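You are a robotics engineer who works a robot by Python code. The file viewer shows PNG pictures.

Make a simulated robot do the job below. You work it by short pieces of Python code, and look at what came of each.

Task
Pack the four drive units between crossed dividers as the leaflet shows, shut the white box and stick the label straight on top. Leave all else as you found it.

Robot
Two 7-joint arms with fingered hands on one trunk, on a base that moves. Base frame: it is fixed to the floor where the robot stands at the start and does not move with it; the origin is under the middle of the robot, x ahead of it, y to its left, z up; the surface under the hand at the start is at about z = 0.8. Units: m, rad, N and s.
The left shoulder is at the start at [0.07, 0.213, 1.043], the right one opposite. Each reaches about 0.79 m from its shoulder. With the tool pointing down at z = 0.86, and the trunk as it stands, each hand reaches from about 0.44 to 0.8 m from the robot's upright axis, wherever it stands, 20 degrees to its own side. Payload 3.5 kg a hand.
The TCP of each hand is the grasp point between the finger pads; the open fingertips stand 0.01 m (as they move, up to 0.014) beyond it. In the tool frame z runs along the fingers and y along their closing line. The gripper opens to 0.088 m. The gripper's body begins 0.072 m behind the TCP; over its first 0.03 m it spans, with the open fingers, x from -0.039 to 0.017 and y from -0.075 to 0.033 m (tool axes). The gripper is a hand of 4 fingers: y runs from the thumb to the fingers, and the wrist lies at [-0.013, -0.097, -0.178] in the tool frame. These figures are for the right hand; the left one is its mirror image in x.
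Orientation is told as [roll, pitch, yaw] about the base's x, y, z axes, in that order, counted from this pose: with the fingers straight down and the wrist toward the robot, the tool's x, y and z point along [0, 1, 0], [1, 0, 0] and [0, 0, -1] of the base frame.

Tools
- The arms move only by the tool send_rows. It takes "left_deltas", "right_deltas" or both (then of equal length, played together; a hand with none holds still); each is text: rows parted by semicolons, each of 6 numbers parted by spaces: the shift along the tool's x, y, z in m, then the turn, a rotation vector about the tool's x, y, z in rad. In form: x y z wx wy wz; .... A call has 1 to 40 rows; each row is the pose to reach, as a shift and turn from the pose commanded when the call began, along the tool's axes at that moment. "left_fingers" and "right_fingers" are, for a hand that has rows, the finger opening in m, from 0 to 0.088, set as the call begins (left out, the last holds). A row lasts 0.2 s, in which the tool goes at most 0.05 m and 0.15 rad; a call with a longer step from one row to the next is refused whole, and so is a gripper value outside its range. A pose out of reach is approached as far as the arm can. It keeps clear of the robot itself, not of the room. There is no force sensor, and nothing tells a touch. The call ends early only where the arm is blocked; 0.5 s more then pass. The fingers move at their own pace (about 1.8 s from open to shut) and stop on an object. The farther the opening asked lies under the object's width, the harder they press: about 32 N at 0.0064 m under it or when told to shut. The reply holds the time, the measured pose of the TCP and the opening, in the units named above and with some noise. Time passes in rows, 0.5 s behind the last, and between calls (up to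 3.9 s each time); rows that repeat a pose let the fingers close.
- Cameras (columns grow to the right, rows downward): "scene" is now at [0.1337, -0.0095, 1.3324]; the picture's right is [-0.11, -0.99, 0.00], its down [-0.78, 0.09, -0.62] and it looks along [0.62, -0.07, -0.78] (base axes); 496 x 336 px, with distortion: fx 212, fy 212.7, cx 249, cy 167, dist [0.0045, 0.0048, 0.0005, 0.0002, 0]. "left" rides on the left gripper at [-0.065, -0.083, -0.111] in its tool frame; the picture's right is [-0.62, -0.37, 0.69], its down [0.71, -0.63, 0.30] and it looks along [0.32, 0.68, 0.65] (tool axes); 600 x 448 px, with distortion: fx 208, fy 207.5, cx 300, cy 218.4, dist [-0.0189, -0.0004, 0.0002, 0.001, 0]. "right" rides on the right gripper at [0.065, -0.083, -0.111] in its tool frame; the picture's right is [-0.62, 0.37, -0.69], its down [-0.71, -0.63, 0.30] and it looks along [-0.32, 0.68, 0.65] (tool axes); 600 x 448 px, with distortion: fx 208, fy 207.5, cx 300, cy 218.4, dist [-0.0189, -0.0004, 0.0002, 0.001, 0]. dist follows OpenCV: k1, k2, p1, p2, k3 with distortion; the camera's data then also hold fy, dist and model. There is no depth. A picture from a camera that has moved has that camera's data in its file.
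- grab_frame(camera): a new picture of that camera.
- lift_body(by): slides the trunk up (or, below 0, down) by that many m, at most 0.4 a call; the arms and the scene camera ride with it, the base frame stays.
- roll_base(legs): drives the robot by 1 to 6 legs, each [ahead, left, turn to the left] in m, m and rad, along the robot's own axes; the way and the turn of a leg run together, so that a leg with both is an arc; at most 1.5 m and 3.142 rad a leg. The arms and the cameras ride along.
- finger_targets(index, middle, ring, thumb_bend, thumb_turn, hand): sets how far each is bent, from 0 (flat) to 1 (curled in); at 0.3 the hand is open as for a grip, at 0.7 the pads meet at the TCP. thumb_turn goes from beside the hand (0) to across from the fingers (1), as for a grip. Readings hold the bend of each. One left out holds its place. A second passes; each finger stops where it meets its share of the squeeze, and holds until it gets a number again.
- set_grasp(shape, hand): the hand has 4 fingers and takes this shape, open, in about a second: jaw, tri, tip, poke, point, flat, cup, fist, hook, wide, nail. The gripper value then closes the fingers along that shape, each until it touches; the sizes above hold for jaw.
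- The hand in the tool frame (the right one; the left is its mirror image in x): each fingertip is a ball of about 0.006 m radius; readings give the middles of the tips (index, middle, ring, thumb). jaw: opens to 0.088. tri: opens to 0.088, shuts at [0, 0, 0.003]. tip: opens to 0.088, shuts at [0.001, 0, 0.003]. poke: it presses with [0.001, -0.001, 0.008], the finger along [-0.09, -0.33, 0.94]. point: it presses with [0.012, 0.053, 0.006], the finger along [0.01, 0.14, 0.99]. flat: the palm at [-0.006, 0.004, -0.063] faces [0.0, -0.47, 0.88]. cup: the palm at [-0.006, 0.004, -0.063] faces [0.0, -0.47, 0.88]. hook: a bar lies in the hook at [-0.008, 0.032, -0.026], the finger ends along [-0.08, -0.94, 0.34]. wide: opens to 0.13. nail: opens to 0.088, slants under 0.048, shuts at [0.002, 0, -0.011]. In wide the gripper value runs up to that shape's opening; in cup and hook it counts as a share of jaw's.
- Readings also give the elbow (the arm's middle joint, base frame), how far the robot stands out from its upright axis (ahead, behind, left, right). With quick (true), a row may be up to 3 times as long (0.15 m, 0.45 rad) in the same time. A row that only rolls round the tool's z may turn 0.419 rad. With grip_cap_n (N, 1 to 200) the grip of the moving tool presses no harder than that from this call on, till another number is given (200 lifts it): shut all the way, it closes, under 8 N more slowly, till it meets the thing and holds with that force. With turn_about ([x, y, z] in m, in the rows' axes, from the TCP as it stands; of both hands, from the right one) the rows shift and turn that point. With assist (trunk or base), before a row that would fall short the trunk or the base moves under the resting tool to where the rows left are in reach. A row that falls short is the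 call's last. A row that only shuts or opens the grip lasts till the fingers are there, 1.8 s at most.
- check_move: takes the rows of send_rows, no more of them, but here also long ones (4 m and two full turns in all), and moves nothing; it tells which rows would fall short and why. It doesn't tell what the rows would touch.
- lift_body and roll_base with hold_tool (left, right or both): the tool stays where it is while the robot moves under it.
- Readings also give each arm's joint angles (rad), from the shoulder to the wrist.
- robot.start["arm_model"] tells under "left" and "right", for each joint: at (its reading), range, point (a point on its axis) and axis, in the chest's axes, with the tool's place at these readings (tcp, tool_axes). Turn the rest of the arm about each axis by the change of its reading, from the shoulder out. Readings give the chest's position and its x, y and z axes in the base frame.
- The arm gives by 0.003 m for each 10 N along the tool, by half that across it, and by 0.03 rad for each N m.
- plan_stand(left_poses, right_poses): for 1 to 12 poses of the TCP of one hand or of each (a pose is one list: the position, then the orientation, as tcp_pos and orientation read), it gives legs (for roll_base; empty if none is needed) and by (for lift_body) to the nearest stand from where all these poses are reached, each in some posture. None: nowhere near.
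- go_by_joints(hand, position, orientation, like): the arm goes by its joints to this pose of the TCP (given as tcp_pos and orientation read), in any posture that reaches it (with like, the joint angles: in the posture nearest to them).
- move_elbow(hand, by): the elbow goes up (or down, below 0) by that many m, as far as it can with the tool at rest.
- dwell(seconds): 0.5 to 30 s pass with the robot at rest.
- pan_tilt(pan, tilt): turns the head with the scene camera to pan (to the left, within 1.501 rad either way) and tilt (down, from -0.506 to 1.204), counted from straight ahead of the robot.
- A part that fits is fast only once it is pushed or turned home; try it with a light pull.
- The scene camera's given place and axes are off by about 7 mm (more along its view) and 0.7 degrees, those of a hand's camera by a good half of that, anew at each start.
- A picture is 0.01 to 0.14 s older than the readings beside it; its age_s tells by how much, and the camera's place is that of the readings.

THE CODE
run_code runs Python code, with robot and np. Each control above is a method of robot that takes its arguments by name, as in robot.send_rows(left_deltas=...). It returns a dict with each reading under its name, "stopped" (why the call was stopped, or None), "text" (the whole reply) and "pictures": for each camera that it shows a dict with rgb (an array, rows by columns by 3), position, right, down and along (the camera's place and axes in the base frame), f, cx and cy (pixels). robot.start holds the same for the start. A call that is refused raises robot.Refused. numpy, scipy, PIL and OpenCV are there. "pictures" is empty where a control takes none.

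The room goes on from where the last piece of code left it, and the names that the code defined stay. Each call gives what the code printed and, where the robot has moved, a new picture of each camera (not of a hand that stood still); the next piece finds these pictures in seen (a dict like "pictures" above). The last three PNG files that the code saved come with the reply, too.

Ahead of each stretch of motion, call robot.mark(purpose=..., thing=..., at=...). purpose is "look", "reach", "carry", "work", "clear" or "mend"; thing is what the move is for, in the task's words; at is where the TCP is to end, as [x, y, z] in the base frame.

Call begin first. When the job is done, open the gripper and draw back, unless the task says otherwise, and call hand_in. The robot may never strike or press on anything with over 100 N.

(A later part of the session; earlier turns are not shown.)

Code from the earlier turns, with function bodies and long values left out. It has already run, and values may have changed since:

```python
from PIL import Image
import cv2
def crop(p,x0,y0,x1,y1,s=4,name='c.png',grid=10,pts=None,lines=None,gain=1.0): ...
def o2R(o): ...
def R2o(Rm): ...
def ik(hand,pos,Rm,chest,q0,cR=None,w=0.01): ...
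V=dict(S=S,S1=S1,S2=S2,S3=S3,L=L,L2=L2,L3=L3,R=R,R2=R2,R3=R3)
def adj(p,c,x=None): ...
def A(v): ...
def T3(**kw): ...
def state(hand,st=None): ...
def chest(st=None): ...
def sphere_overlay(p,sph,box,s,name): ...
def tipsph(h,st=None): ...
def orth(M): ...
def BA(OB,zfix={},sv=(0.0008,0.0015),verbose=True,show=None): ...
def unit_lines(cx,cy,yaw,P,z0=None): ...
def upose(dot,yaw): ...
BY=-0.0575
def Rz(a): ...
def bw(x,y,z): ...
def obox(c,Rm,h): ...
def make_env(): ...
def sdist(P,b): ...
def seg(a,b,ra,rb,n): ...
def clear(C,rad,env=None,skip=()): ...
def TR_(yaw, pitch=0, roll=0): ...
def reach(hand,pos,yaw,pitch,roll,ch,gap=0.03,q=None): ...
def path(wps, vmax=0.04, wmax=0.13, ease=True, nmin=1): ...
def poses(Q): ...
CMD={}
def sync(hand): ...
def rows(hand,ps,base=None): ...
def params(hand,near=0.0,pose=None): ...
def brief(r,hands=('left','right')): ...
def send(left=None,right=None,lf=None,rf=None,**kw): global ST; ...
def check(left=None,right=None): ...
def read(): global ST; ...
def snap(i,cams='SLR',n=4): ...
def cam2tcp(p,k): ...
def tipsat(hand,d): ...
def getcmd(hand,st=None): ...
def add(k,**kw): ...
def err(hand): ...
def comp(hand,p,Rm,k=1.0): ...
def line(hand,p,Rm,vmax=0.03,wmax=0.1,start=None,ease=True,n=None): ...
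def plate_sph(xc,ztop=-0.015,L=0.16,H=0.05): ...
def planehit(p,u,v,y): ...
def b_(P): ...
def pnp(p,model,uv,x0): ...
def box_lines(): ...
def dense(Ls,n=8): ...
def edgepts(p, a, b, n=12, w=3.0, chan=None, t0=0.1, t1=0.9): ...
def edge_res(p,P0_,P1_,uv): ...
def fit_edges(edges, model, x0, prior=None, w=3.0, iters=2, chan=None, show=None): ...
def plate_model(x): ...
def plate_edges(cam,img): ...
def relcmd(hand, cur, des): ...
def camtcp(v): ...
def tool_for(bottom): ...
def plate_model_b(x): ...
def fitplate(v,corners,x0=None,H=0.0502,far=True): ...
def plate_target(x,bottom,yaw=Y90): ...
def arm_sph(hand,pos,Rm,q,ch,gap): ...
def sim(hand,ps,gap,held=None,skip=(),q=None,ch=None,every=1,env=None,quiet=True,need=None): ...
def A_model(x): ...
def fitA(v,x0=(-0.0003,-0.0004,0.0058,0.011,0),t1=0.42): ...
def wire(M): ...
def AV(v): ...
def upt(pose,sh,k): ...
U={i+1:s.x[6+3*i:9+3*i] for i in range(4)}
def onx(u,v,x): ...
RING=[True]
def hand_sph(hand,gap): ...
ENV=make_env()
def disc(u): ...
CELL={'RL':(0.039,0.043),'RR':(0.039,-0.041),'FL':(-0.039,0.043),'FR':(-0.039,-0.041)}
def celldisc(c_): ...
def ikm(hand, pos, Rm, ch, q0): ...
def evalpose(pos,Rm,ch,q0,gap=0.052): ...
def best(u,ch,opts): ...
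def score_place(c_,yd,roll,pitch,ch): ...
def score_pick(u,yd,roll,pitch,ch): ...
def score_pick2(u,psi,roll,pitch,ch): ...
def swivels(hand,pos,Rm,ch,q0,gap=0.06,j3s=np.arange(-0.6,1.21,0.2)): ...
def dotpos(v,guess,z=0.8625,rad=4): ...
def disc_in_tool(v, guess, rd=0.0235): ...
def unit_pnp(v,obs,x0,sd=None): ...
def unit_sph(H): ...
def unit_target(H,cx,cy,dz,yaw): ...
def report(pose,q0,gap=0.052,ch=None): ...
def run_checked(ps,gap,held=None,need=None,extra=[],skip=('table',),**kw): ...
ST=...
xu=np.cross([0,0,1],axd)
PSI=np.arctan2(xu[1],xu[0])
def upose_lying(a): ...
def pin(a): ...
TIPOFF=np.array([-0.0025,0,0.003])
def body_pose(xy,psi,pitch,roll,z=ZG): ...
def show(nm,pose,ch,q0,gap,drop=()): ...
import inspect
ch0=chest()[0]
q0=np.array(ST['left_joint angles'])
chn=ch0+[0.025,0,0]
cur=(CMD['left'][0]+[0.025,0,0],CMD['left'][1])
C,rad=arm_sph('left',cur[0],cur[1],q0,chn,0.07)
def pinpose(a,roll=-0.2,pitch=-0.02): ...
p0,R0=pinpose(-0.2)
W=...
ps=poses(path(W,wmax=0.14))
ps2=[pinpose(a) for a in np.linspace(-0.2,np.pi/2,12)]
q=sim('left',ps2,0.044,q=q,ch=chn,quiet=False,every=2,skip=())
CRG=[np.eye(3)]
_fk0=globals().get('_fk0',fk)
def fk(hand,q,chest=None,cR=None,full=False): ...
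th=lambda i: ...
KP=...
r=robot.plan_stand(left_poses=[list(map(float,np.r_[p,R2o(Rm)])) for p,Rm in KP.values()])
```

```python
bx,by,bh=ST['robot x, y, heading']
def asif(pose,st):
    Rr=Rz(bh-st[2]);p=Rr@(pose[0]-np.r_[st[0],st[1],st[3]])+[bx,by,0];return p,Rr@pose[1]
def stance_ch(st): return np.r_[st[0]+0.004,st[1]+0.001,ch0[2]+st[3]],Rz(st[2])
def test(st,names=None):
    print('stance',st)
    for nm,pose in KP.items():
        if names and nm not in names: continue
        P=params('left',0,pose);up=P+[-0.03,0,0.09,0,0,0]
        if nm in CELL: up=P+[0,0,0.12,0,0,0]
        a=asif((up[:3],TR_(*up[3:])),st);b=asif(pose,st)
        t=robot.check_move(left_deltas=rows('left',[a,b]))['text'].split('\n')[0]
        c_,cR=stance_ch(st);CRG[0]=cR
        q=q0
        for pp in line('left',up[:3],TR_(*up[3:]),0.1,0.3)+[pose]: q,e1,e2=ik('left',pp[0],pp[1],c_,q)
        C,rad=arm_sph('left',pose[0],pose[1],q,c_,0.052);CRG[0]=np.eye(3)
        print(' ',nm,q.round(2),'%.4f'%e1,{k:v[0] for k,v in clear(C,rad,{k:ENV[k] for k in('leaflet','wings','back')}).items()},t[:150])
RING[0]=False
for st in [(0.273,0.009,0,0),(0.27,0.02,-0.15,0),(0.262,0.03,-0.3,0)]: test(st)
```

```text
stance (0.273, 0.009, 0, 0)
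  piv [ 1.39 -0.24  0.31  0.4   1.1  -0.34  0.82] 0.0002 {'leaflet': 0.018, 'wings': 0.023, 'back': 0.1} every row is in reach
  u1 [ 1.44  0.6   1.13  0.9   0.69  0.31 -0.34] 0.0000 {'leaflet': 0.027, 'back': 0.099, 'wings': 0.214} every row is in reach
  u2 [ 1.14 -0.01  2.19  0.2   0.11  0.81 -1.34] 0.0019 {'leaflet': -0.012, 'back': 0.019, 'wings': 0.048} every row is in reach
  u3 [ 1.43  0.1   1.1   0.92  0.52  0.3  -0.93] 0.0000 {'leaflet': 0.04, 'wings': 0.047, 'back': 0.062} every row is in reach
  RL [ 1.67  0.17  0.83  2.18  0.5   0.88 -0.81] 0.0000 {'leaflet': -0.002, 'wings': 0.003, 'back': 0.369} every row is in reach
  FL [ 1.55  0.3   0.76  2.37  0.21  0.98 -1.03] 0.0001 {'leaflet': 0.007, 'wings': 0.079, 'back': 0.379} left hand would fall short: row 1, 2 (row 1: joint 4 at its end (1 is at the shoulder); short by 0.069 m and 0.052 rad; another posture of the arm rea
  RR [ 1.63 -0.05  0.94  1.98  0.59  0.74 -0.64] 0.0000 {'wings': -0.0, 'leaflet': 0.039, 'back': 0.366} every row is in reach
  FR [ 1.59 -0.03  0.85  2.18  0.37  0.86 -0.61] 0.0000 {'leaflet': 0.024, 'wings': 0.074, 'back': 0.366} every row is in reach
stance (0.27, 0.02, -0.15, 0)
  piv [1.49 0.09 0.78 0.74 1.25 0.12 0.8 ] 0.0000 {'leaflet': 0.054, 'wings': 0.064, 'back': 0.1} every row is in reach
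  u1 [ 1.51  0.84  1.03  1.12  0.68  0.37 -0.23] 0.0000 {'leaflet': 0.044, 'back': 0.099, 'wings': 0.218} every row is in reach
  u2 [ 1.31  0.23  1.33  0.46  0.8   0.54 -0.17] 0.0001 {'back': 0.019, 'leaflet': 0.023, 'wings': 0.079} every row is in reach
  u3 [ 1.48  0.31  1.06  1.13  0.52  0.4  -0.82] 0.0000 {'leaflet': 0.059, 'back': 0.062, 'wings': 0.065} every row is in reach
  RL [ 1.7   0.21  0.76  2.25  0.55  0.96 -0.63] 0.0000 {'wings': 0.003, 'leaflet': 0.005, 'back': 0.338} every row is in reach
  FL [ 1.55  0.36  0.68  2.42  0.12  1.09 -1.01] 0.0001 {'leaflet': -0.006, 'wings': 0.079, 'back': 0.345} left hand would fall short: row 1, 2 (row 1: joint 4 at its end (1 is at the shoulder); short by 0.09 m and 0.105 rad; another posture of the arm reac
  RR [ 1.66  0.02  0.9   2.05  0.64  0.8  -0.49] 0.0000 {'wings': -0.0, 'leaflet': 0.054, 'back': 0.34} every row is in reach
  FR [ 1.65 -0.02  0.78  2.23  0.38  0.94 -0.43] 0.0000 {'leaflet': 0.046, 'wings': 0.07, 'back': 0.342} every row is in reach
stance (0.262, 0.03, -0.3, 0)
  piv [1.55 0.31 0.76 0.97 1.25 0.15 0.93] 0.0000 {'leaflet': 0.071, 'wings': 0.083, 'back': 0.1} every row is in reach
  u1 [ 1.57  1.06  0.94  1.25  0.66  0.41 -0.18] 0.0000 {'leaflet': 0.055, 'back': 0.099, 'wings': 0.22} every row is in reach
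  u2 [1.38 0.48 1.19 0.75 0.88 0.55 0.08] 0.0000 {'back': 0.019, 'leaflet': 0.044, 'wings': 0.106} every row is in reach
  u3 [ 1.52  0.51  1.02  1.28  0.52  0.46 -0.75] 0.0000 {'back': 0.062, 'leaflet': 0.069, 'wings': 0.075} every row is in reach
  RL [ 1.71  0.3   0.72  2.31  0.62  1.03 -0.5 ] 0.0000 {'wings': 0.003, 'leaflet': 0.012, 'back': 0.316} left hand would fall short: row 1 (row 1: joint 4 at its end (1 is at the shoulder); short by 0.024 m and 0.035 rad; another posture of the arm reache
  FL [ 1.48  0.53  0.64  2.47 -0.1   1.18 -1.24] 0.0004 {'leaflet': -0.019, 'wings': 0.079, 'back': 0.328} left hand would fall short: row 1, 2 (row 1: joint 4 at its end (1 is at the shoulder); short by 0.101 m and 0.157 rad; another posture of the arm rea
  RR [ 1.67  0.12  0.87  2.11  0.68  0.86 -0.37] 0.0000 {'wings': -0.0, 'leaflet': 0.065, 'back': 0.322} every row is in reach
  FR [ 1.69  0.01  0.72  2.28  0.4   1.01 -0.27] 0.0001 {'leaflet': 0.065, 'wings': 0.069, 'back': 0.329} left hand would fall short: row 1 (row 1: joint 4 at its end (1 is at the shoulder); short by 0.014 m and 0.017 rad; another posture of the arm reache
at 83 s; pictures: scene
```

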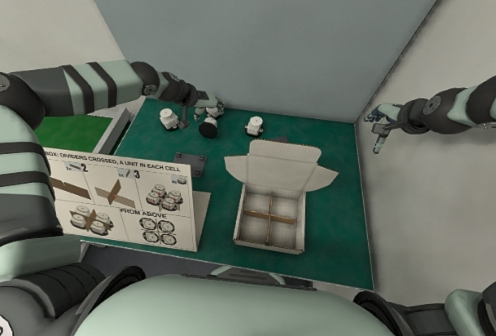

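```python
KP0=dict(KP)
def test2(st,items):
    print('stance',st)
    for nm,pose in items.items():
        P=params('left',0,pose);up=P+[0,0,0.10,0,0,0]
        mid=np.r_[0.6,0.0,1.15,P[3],0,0]
        a=[asif((x[:3],TR_(*x[3:])),st) for x in (up,P)]
        t=robot.check_move(left_deltas=rows('left',a))['text'].split('\n')[0]
        c_,cR=stance_ch(st);CRG[0]=cR
        q=q0
        for pp in line('left',up[:3],TR_(*up[3:]),0.1,0.3)+[pose]: q,e1,e2=ik('left',pp[0],pp[1],c_,q)
        C,rad=arm_sph('left',pose[0],pose[1],q,c_,0.052);CRG[0]=np.eye(3)
        print(' ',nm,q.round(2),'%.4f'%e1,{k:v for k,v in clear(C,rad,{k:ENV[k] for k in('leaflet','wings','lid')}).items()},t[:130])
items={}
for c_ in ('RL','FL'):
    for ro in (-0.15,0.05):
        items[c_+'+45 r%.2f'%ro]=body_pose(bw(np.sign(CELL[c_][0])*0.042,np.sign(CELL[c_][1])*0.044,0),BY+np.pi/4,0,ro)
    items[c_+'-45 r.15']=body_pose(bw(np.sign(CELL[c_][0])*0.042,np.sign(CELL[c_][1])*0.044,0),BY-np.pi/4,0,0.15)
for st in [(0.27,0.02,-0.15,0),(0.27,0.05,-0.2,0),(0.17,0.02,-0.15,0)]: test2(st,items)
```

```text
stance (0.27, 0.02, -0.15, 0)
  RL+45 r-0.15 [ 1.69 -0.4   0.86  1.95  1.47  0.24  1.74] 0.0022 {'wings': (0.007, 3), 'lid': (0.007, 3), 'leaflet': (0.12, 54)} left hand would fall short: row 2 (row 2: the arm would meet the robot's body; short by 0.087 m and 0.0 rad; the last pose is in r
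  RL+45 r0.05 [ 1.69 -0.4   0.89  1.81  1.47  0.06  1.48] 0.0019 {'wings': (0.004, 3), 'lid': (0.004, 3), 'leaflet': (0.124, 61)} left hand would fall short: row 2 (row 2: the arm would meet the robot's body; short by 0.082 m and 0.0 rad; the last pose is in r
  RL-45 r.15 [ 1.71  0.12  0.77  2.25  0.69  0.99 -0.47] 0.0000 {'wings': (0.004, 10), 'lid': (0.004, 10), 'leaflet': (0.017, 51)} every row is in reach
  FL+45 r-0.15 [ 1.67 -0.4   0.95  2.16  1.47  0.23  1.93] 0.0167 {'lid': (0.057, 56), 'wings': (0.089, 3), 'leaflet': (0.111, 33)} left hand would fall short: row 1, 2 (row 1: the arm would meet the robot's body; short by 0.085 m and 0.419 rad; no clear posture
  FL+45 r0.05 [ 1.67 -0.4   0.98  2.05  1.47  0.06  1.72] 0.0135 {'lid': (0.054, 55), 'wings': (0.085, 3), 'leaflet': (0.121, 14)} left hand would fall short: row 1, 2 (row 1: the arm would meet the robot's body; short by 0.073 m and 0.367 rad; the last pose is
  FL-45 r.15 [ 1.62 -0.4   0.75  2.39  1.47  1.04  0.69] 0.0024 {'lid': (0.049, 56), 'leaflet': (0.085, 52), 'wings': (0.087, 10)} left hand would fall short: row 1, 2 (row 1: joint 4 at its end (1 is at the shoulder); short by 0.097 m and 0.07 rad; another pos
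stance (0.27, 0.05, -0.2, 0)
  RL+45 r-0.15 [ 1.68 -0.4   0.89  1.89  1.47  0.21  1.71] 0.0038 {'wings': (0.007, 3), 'lid': (0.007, 3), 'leaflet': (0.112, 54)} left hand would fall short: row 1, 2 (row 1: the arm would meet the robot's body; short by 0.009 m and 0.052 rad; the last pose is
  RL+45 r0.05 [ 1.69 -0.4   0.91  1.74  1.47  0.03  1.46] 0.0040 {'wings': (0.004, 3), 'lid': (0.004, 3), 'leaflet': (0.116, 61)} left hand would fall short: row 1, 2 (row 1: the arm would meet the robot's body; short by 0.016 m and 0.105 rad; the last pose is
  RL-45 r.15 [ 1.71  0.03  0.81  2.21  0.84  0.96 -0.26] 0.0000 {'wings': (0.004, 10), 'lid': (0.004, 10), 'leaflet': (0.022, 51)} every row is in reach
  FL+45 r-0.15 [ 1.66 -0.4   0.98  2.09  1.47  0.19  1.9 ] 0.0180 {'lid': (0.057, 55), 'wings': (0.089, 3), 'leaflet': (0.111, 54)} left hand would fall short: row 1, 2 (row 1: the arm would meet the robot's body; short by 0.088 m and 0.436 rad; no clear posture
  FL+45 r0.05 [ 1.66 -0.4   1.    1.98  1.47  0.03  1.7 ] 0.0153 {'lid': (0.054, 55), 'wings': (0.085, 3), 'leaflet': (0.114, 61)} left hand would fall short: row 1, 2 (row 1: the arm would meet the robot's body; short by 0.078 m and 0.384 rad; the last pose is
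  FL-45 r.15 [ 1.62 -0.4   0.81  2.33  1.47  0.97  0.67] 0.0024 {'lid': (0.051, 56), 'leaflet': (0.08, 52), 'wings': (0.087, 10)} left hand would fall short: row 1, 2 (row 1: joint 4 at its end (1 is at the shoulder); short by 0.084 m and 0.087 rad; another po
stance (0.17, 0.02, -0.15, 0)
  RL+45 r-0.15 [ 1.7  -0.24  0.82  1.68  1.36  0.3   1.33] 0.0000 {'wings': (0.007, 3), 'lid': (0.007, 3), 'leaflet': (0.115, 54)} every row is in reach
  RL+45 r0.05 [ 1.7  -0.32  0.79  1.5   1.36  0.06  1.1 ] 0.0000 {'wings': (0.004, 3), 'lid': (0.004, 3), 'leaflet': (0.132, 55)} every row is in reach
  RL-45 r.15 [ 1.63  0.41  0.91  1.98  0.5   0.71 -1.03] 0.0000 {'wings': (0.004, 10), 'lid': (0.004, 10), 'leaflet': (0.016, 51)} every row is in reach
  FL+45 r-0.15 [ 1.71 -0.4   0.83  1.93  1.44  0.24  1.71] 0.0000 {'wings': (0.089, 3), 'lid': (0.089, 3), 'leaflet': (0.111, 33)} every row is in reach
  FL+45 r0.05 [ 1.71 -0.4   0.86  1.78  1.44  0.06  1.44] 0.0000 {'wings': (0.085, 3), 'lid': (0.085, 3), 'leaflet': (0.121, 14)} every row is in reach
  FL-45 r.15 [ 1.69  0.23  0.79  2.23  0.61  0.96 -0.65] 0.0000 {'leaflet': (0.06, 52), 'wings': (0.087, 10), 'lid': (0.087, 10)} every row is in reach
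at 83 s; pictures: scene
```

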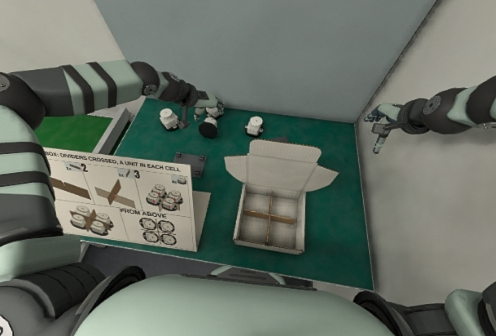

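```python
crop(V['S31'],40,200,400,336,3,'a.png',gain=1.8)
ims=[np.clip(V[k]['rgb']*1.4,0,255).astype(np.uint8) for k in('S','S1','S2','S3','S4','S16')]
Image.fromarray(np.vstack([np.hstack(ims[:3]),np.hstack(ims[3:])])).save('b.png')
for k in('S','S1','S2','S3','S4','S16'):print(k,V[k]['position'],V[k]['along'])
```

```text
S [ 0.1337 -0.0095  1.3324] [ 0.6199 -0.0704 -0.7815]
S1 [0.1334 0.0434 1.3493] [ 0.6703  0.3676 -0.6446]
S2 [0.1341 0.0435 1.573 ] [ 0.6703  0.3676 -0.6447]
S3 [0.3274 0.0472 1.5445] [ 0.494   0.049  -0.8681]
S4 [0.3783 0.0151 1.544 ] [ 0.4911  0.0513 -0.8696]
S16 [0.3741 0.0185 1.5448] [ 0.4932  0.0496 -0.8685]
at 83 s; pictures: a.png, b.png
```

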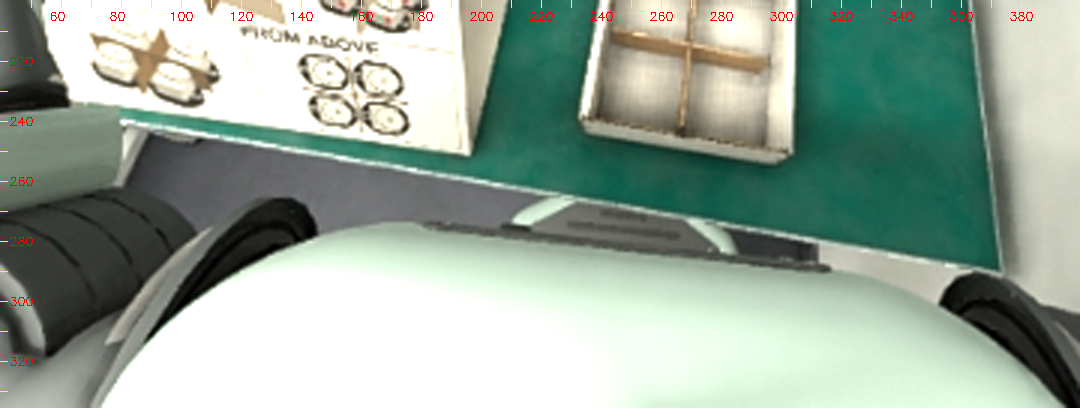

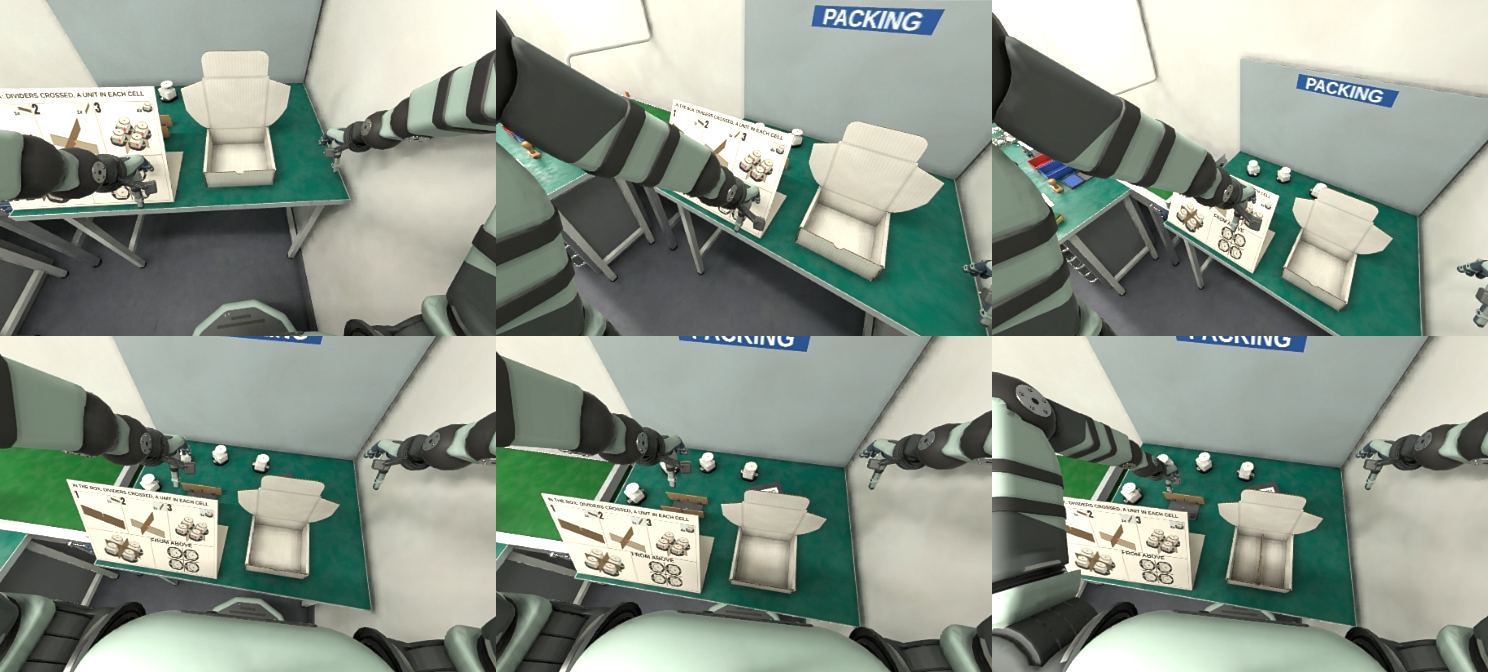

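```python
robot.mark(purpose='mend',thing='drive unit lying on its side',at=[0.915,0.213,0.832])
ST=robot.roll_base(legs=[[0.015,0.012,-0.185]],hold_tool='both');brief(ST);print(ST['robot x, y, heading'],ST['chest axes'])
getcmd('left');getcmd('right')
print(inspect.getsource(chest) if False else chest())
snap(32,'SL')
```

```text
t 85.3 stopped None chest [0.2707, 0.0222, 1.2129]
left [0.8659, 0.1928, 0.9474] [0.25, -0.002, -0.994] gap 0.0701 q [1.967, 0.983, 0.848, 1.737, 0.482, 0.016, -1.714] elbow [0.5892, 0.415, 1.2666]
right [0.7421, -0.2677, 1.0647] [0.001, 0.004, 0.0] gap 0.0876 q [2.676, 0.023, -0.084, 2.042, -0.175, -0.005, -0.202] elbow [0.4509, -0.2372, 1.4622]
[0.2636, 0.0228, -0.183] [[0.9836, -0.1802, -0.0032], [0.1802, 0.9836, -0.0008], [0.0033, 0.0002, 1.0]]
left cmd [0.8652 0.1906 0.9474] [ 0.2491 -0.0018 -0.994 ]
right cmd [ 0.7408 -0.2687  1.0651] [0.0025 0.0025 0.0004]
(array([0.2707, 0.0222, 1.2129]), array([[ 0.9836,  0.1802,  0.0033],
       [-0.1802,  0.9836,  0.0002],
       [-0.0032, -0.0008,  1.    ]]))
at 85 s; pictures: scene, right
```

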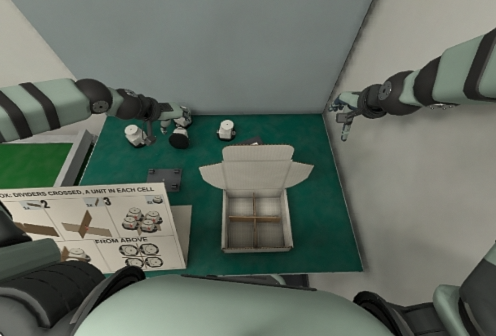

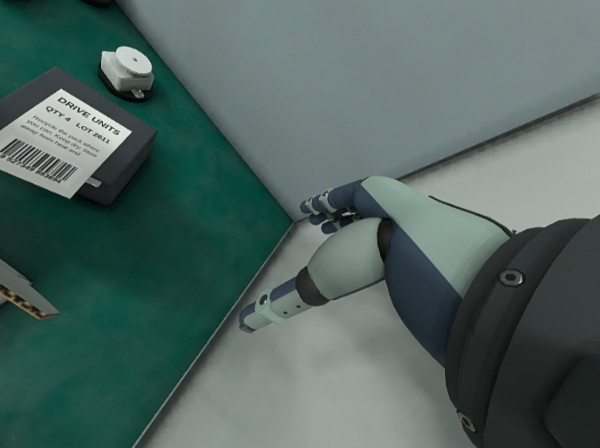

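```python
def sync():
    CRG[0]=chest()[1]
sync()
t_,T_=fk('left',np.array(ST['left_joint angles']),chest()[0]);print(t_-state('left')[0])
RING[0]=True
PR=-0.12
p0,R0=pinpose(-0.2,PR)
W=[params('left',-1.0),[0.895,0.20,0.945,0.3,0,0.0],np.r_[p0+[-0.002,0.0,0.062],PSI,-0.02,PR]]
ps=poses(path(W,wmax=0.145));print(len(ps))
dn=line('left',p0,R0,0.02,start=ps[-1])
arc=[pinpose(a,PR) for a in np.linspace(-0.2,np.pi/2,12)]
q=sim('left',ps+dn+arc,0.088,quiet=False,every=3,skip=('table',))
print(robot.check_move(left_deltas=rows('left',ps+dn+arc))['text'][:600])
```

```text
[-0.0009  0.0001  0.0024]
19
0 [0.867 0.191 0.947] [ 1.96  0.97  0.86  1.73  0.49  0.05 -1.65] 0.000 0.000 {'leaflet': (0.102, 52), 'u2': (0.108, 14), 'wings': (0.111, 45)}
3 [0.876 0.193 0.947] [ 1.93  0.91  0.91  1.73  0.62  0.21 -1.25] 0.000 0.000 {'u2': (0.092, 14), 'wings': (0.096, 45), 'leaflet': (0.107, 52)}
6 [0.886 0.196 0.946] [ 1.9   0.82  0.96  1.69  0.8   0.35 -0.78] 0.000 0.000 {'u2': (0.081, 7), 'wings': (0.102, 46), 'leaflet': (0.113, 52)}
9 [0.894 0.2   0.945] [ 1.85  0.71  1.02  1.6   1.03  0.42 -0.29] 0.000 0.000 {'u2': (0.076, 0), 'back': (0.109, 0), 'leaflet': (0.12, 52)}
12 [0.902 0.204 0.937] [1.78 0.56 1.07 1.43 1.25 0.42 0.16] 0.000 0.000 {'u2': (0.07, 0), 'back': (0.109, 0), 'leaflet': (0.122, 61)}
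15 [0.908 0.209 0.914] [1.67 0.38 1.09 1.13 1.42 0.36 0.5 ] 0.000 0.000 {'u2': (0.061, 0), 'leaflet': (0.101, 61), 'back': (0.118, 0)}
18 [0.913 0.213 0.894] [1.57 0.19 1.02 0.74 1.47 0.21 0.63] 0.000 0.000 {'u2': (0.06, 0), 'leaflet': (0.081, 61), 'back': (0.092, 45)}
21 [0.914 0.213 0.854] [1.47 0.13 0.97 0.6  1.38 0.19 0.59] 0.000 0.000 {'u2': (0.052, 1), 'leaflet': (0.054, 60), 'wings': (0.072, 54)}
24 [0.915 0.213 0.832] [1.4  0.07 0.94 0.47 1.33 0.16 0.54] 0.000 0.000 {'leaflet': (0.036, 60), 'u2': (0.048, 5), 'wings': (0.05, 55)}
27 [0.897 0.216 0.845] [1.49 0.2  1.   0.78 1.4  0.26 0.7 ] 0.000 0.000 {'leaflet': (0.059, 60), 'u2': (0.067, 4), 'wings': (0.076, 52)}
30 [0.875 0.221 0.851] [1.53 0.29 1.03 1.01 1.46 0.31 0.82] 0.000 0.000 {'rack': (0.068, 14), 'leaflet': (0.069, 60), 'wings': (0.081, 51)}
33 [0.853 0.225 0.845] [1.55 0.34 0.99 1.18 1.47 0.31 0.95] 0.000 0.000 {'rack': (0.046, 14), 'wings': (0.074, 50), 'leaflet': (0.075, 60)}
35 [0.841 0.228 0.836] [1.54 0.36 0.98 1.24 1.47 0.33 1.  ] 0.000 0.000 {'rack': (0.03, 14), 'wings': (0.067, 50), 'leaflet': (0.069, 55)}
worst {'rack': (0.03, 14, 35), 'leaflet': (0.036, 60, 24), 'u2': (0.048, 5, 23), 'wings': (0.05, 55, 23), 'lid': (0.071, 56, 24), 'back': (0.09, 45, 24)} ikerr 0.0000 q [1.54 0.36 0.98 1.24 1.47 0.33 1.  ]
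every row is in reach
left fingertips at the last pose, as now bent (base frame): [[0.856, 0.267, 0.834], [0.842, 0.269, 0.833], [0.813, 0.226, 0.88], [0.832, 0.187, 0.833]]
at 85 s; pictures: scene
```

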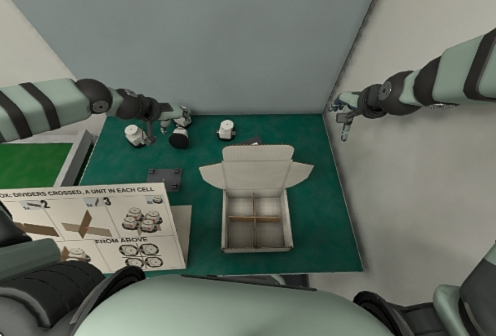

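```python
PR=-0.15
p0,R0=pinpose(-0.2,PR)
robot.mark(purpose='mend',thing='drive unit lying on its side',at=[float(x) for x in p0])
ST=robot.set_grasp(shape='jaw',hand='left');brief(ST,('left',));print(ST['left_fingertips'],ST['left_bend'])
W=[params('left',-1.0),[0.895,0.20,0.945,0.3,0,0.0],np.r_[p0+[-0.002,0.0,0.058],PSI,-0.02,PR]]
ps=poses(path(W,wmax=0.145))
r=run_checked(ps,0.088,need={'*':0.02},lf=0.088)
sync();snap(33,'SL')
```

```text
t 86.2 stopped None chest [0.2706, 0.0222, 1.2129]
left [0.8659, 0.1928, 0.9475] [0.25, -0.002, -0.994] gap 0.0822 q [1.967, 0.983, 0.848, 1.737, 0.482, 0.016, -1.714] elbow [0.5892, 0.415, 1.2666]
[[-0.005, 0.0494, 0.0027], [0.0088, 0.0504, 0.0033], [0.0237, 0.0453, 0.0017], [-0.0005, -0.0497, 0.0007]] [0.3, 0.3, 0.35, 0.34, 0.98]
worst {'u2': (0.058, 0, 16), 'leaflet': (0.079, 61, 18), 'back': (0.095, 45, 18), 'wings': (0.095, 46, 4), 'lid': (0.109, 54, 18), 'rack': (0.12, 14, 18)} ikerr 0.0000 q [1.56 0.22 1.07 0.8  1.47 0.29 0.66]
every row is in reach
t 90.5 stopped None chest [0.2701, 0.0213, 1.2114]
left [0.9143, 0.2119, 0.8918] [-0.154, -0.018, 1.372] gap 0.0822 q [1.665, 0.175, 0.778, 0.909, 1.349, 0.045, 0.799] elbow [0.6692, 0.1971, 1.2192]
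 err left [ 0.0016 -0.0009  0.0018] [-0.003 -0.004  0.003]
at 90 s; pictures: scene, left
```

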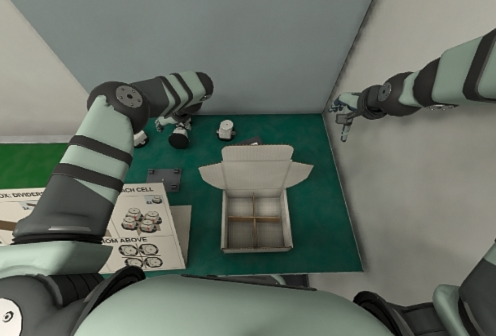

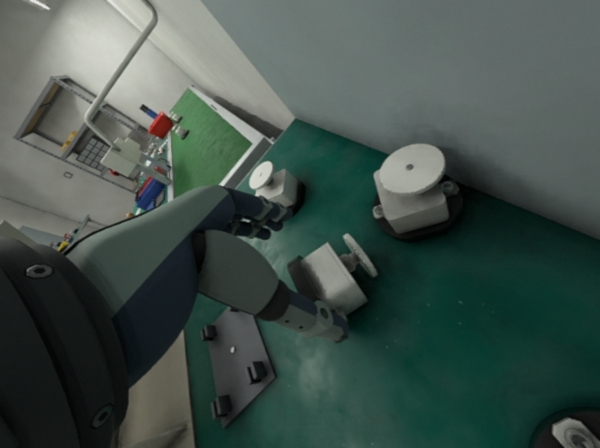

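```python
print(ST['left_fingertips'],ST['left_bend'],ST['left_shape'])
def unit_wire(o,Rm):
    t=np.linspace(0,2*np.pi,41);Ls=[];W=lambda a:o+np.array(a)@Rm.T
    for z in(0,0.012): Ls.append(W([(0.036*np.cos(a),np.clip(0.036*np.sin(a),-0.033,0.033),z) for a in t]))
    a,b=0.022,0.028
    for z in(0.012,0.0425): Ls.append(W([(a,b,z),(-a,b,z),(-a,-b,z),(a,-b,z),(a,b,z)]))
    for x in(-a,a):
        for y in(-b,b): Ls.append(W([(x,y,0.012),(x,y,0.0425)]))
    for z in(0.058,0.063): Ls.append(W([(0.0084+0.023*np.cos(a),0.023*np.sin(a),z) for a in t]))
    return Ls
def upright(i): return np.r_[U[i][:2],0.7995],Rz(U[i][2])
p=AV('L33')
crop(p,250,130,490,360,4,'a.png',gain=1.5,lines=unit_wire(*upose_lying(-0.2))+unit_wire(*upright(2))+unit_wire(*upright(1)))
crop(p,270,215,400,345,7,'b.png',gain=1.7)
```

```text
[[-0.005, 0.0494, 0.0027], [0.0088, 0.0504, 0.0033], [0.0232, 0.0495, -0.0006], [-0.0005, -0.0497, 0.0007]] [0.3, 0.3, 0.3, 0.34, 0.97] jaw
at 90 s; pictures: a.png, b.png
```

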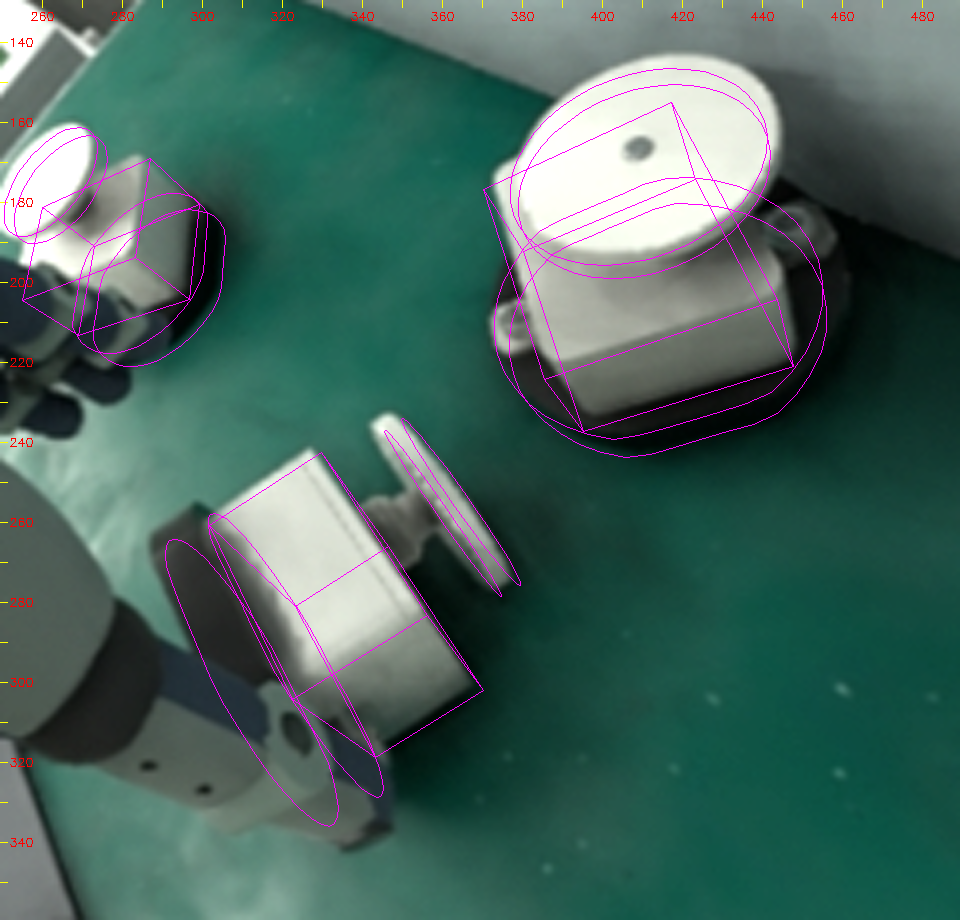

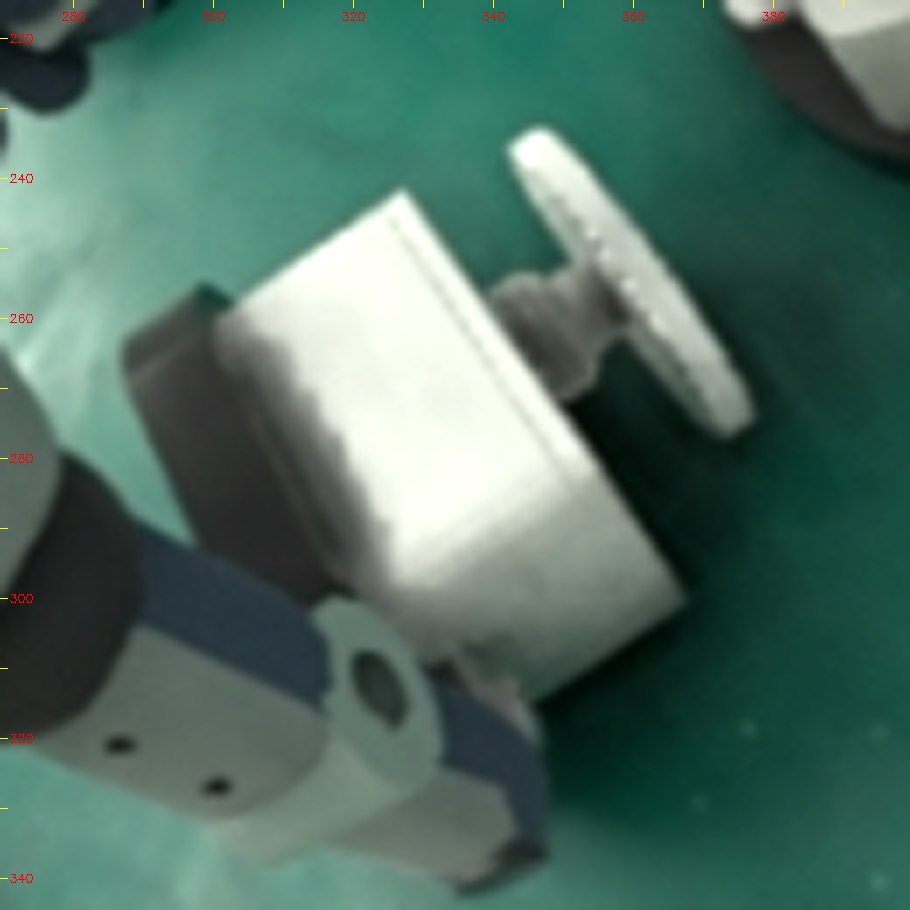

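```python
CORR=np.array([-0.0026,0.0019,-0.0013])
ps=line('left',p0+CORR,R0,0.018)
r=run_checked(ps,0.088,need={'*':0.02},grip_cap_n=4)
print(ST['left_fingertips'],ST['left_bend'])
sync();snap(34,'L')
crop(AV('L34'),230,190,430,390,5,'a.png',gain=1.7,lines=unit_wire(*upose_lying(-0.2))[2:],pts=[pin(-0.2)-xu*0.022])
tp,Rt=state('left');print(tp+np.array(ST['left_fingertips'])@Rt.T, pin(-0.2))
```

```text
worst {'u2': (0.052, 5, 4), 'leaflet': (0.053, 60, 4), 'wings': (0.063, 54, 4), 'lid': (0.082, 56, 4), 'back': (0.096, 45, 2), 'rack': (0.098, 15, 4)} ikerr 0.0000 q [1.49 0.1  0.72 0.71 1.25 0.03 0.77]
every row is in reach
t 92.5 stopped None chest [0.2696, 0.0203, 1.215]
left [0.9129, 0.211, 0.8303] [-0.152, -0.018, 1.368] gap 0.0822 q [1.531, 0.068, 0.562, 0.782, 1.175, -0.089, 0.883] elbow [0.6623, 0.1746, 1.179]
 err left [ 0.0008 -0.0037 -0.0004] [-0.002 -0.002 -0.001]
[[-0.005, 0.0494, 0.0027], [0.0088, 0.0504, 0.0033], [0.0232, 0.0495, -0.0006], [-0.0005, -0.0497, 0.0007]] [0.3, 0.3, 0.3, 0.34, 0.97]
[[0.9281 0.2583 0.8293]
 [0.915  0.2621 0.8266]
 [0.9003 0.2642 0.8283]
 [0.9035 0.1622 0.8288]] [0.9175 0.2122 0.8294]
at 92 s; pictures: scene, left, a.png
```

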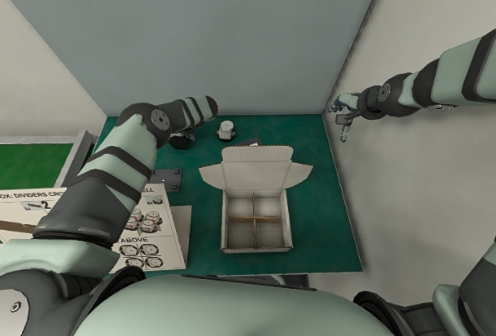

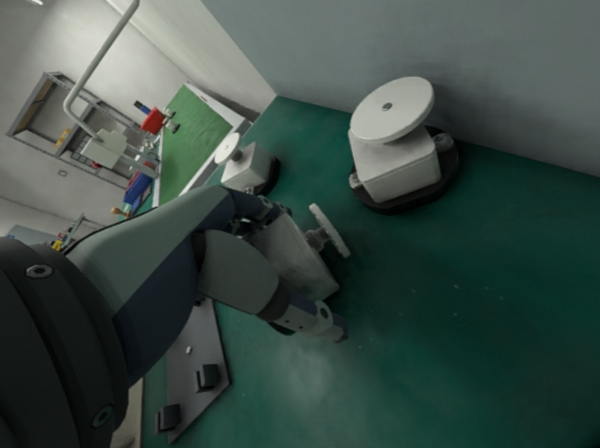

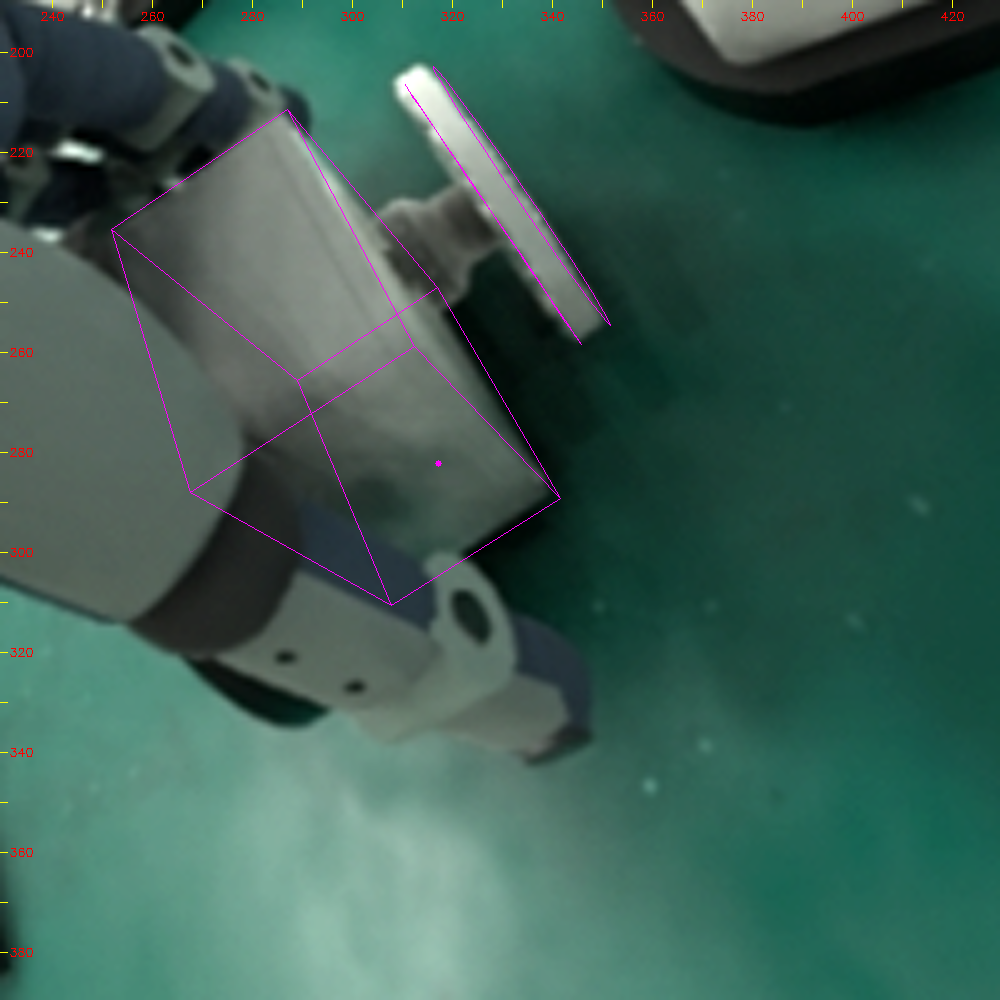

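```python
ST=robot.finger_targets(index=0.6,thumb_bend=0.6,hand='left');brief(ST,('left',));print(ST['left_fingertips'],ST['left_bend'])
sync();snap(35,'L')
crop(AV('L35'),230,170,430,370,5,'a.png',gain=1.7,lines=unit_wire(*upose_lying(-0.2))[2:],pts=[pin(-0.2)-xu*0.022])
tp,Rt=state('left');print(tp+np.array(ST['left_fingertips'])@Rt.T, pin(-0.2))
```

```text
t 93.8 stopped None chest [0.2695, 0.0203, 1.215]
left [0.913, 0.2111, 0.8304] [-0.152, -0.018, 1.368] gap 0.0566 q [1.531, 0.068, 0.562, 0.78, 1.175, -0.091, 0.883] elbow [0.6623, 0.1746, 1.179]
[[-0.0056, 0.0393, 0.0042], [0.0088, 0.0504, 0.0033], [0.0232, 0.0495, -0.0006], [-0.002, -0.0311, 0.0052]] [0.36, 0.3, 0.3, 0.35, 0.97]
[[0.927  0.2484 0.8278]
 [0.9151 0.2622 0.8267]
 [0.9004 0.2643 0.8284]
 [0.9095 0.1802 0.825 ]] [0.9175 0.2122 0.8294]
at 94 s; pictures: scene, left, a.png
```

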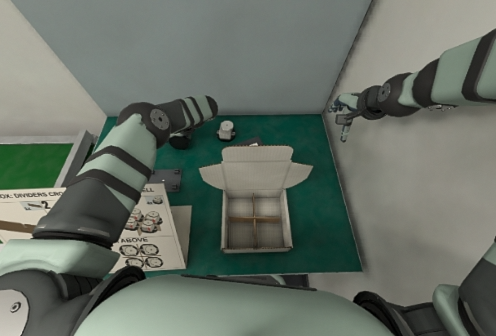

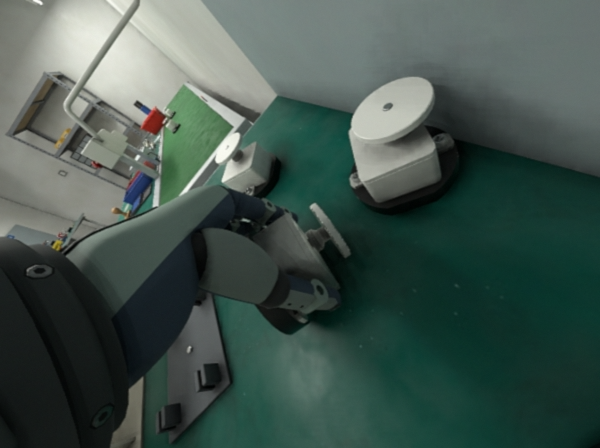

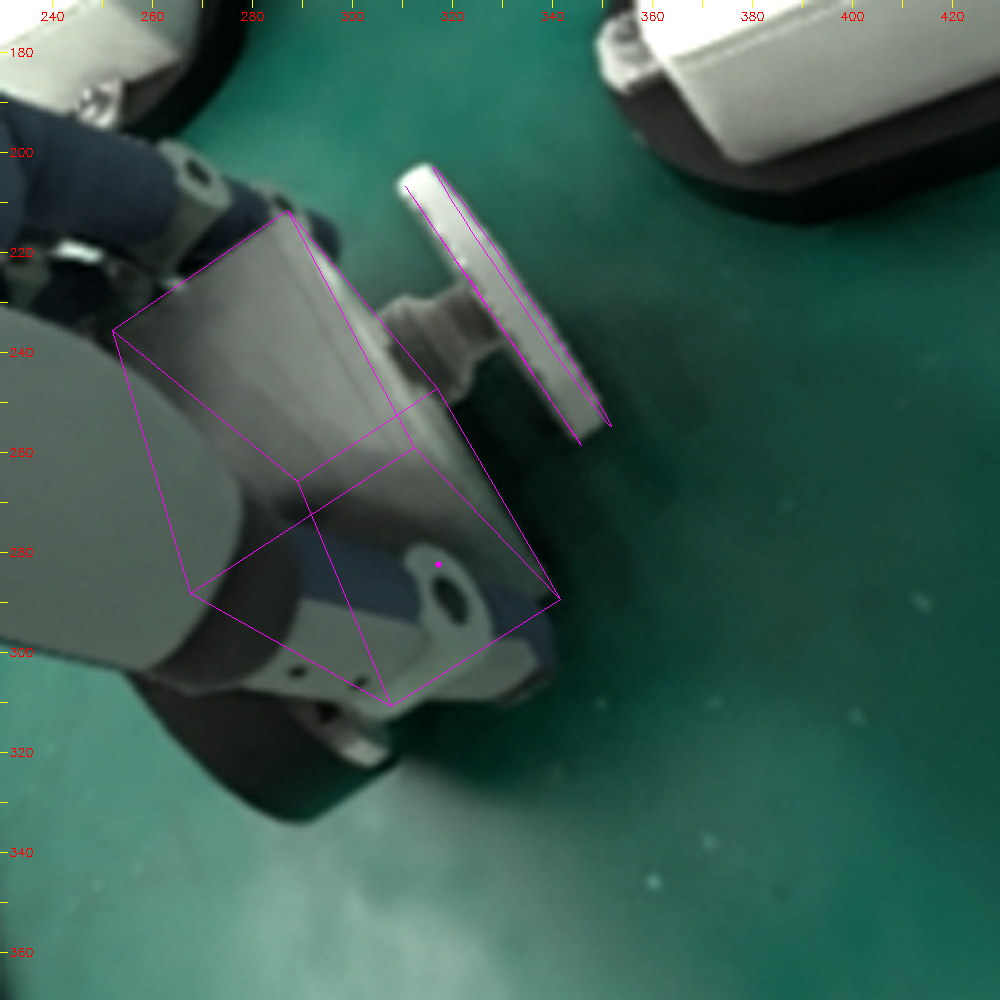

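```python
ST=robot.dwell(seconds=1.0);brief(ST,('left',));print(ST['left_fingertips'],ST['left_bend'])
sync();snap(35,'L')
crop(AV('L35'),230,170,430,370,5,'a.png',gain=1.7,lines=unit_wire(*upose_lying(-0.2))[2:],pts=[pin(-0.2)-xu*0.022])
tp,Rt=state('left');print(tp+np.array(ST['left_fingertips'])@Rt.T, pin(-0.2))
```

```text
t 94.8 stopped None chest [0.2695, 0.0203, 1.215]
left [0.913, 0.2111, 0.8304] [-0.152, -0.018, 1.368] gap 0.0492 q [1.531, 0.068, 0.562, 0.78, 1.175, -0.091, 0.883] elbow [0.6623, 0.1746, 1.179]
[[-0.0059, 0.0338, 0.0065], [0.0088, 0.0504, 0.0033], [0.0232, 0.0495, -0.0006], [-0.0031, -0.0301, 0.0047]] [0.41, 0.3, 0.3, 0.36, 0.97]
[[0.9265 0.2429 0.8255]
 [0.9151 0.2622 0.8267]
 [0.9004 0.2643 0.8284]
 [0.9107 0.1809 0.8257]] [0.9175 0.2122 0.8294]
at 95 s; pictures: scene, left, a.png
```

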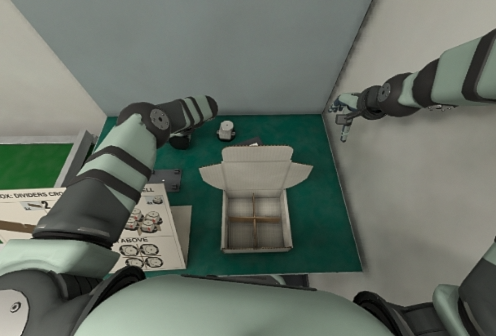

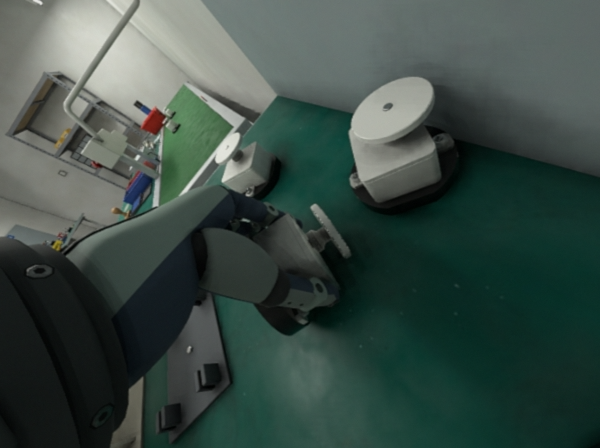

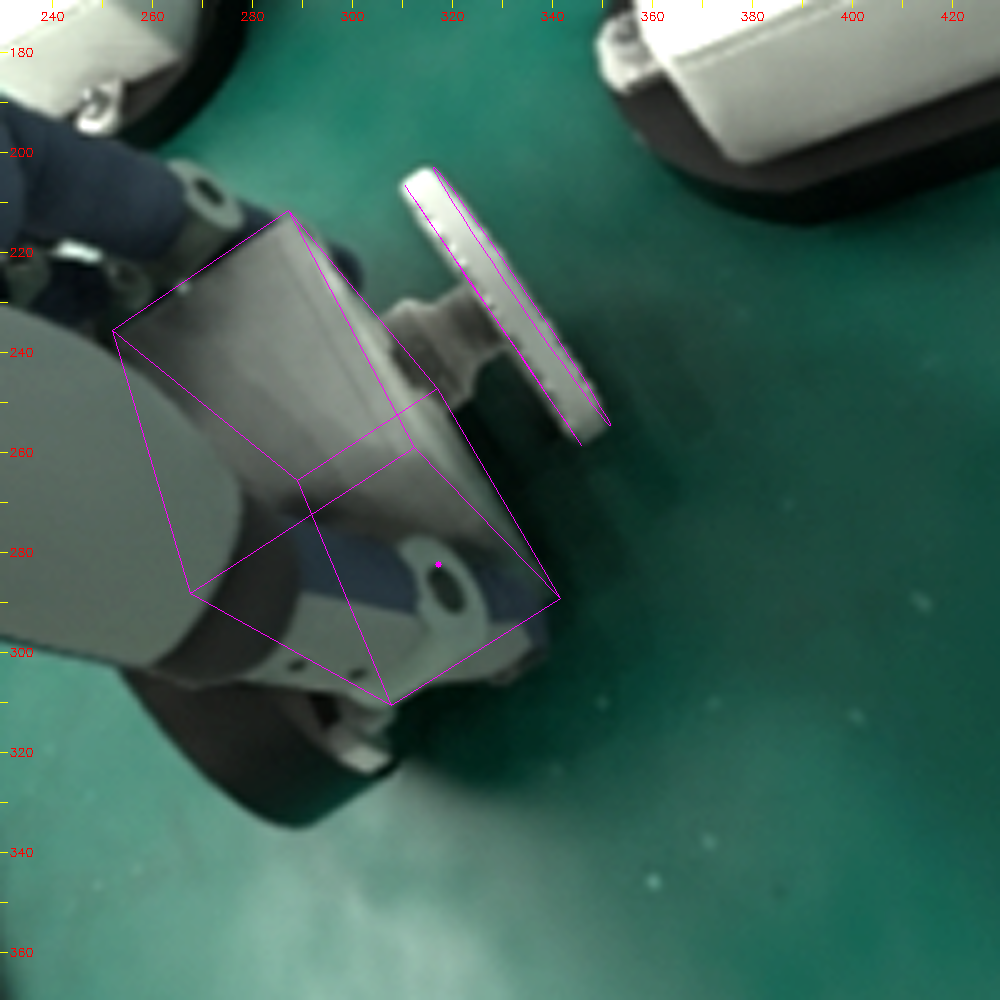

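```python
snap(36,'L')
a=V['L35']['rgb'].astype(int);b=V['L36']['rgb'].astype(int)
crop(AV('L36'),230,170,430,370,5,'a.png',gain=1.7)
crop(np.clip(128+(b-a)*4,0,255).astype(np.uint8),230,170,430,370,4,'b.png')
print(robot.check_move(left_deltas='0 0 0 0 0 0')['text'])
```

```text
every row is in reach
left fingertips at the last pose, as now bent (base frame): [[0.926, 0.246, 0.826], [0.914, 0.265, 0.827], [0.9, 0.268, 0.828], [0.91, 0.184, 0.826]]
at 95 s; pictures: scene, a.png, b.png
```

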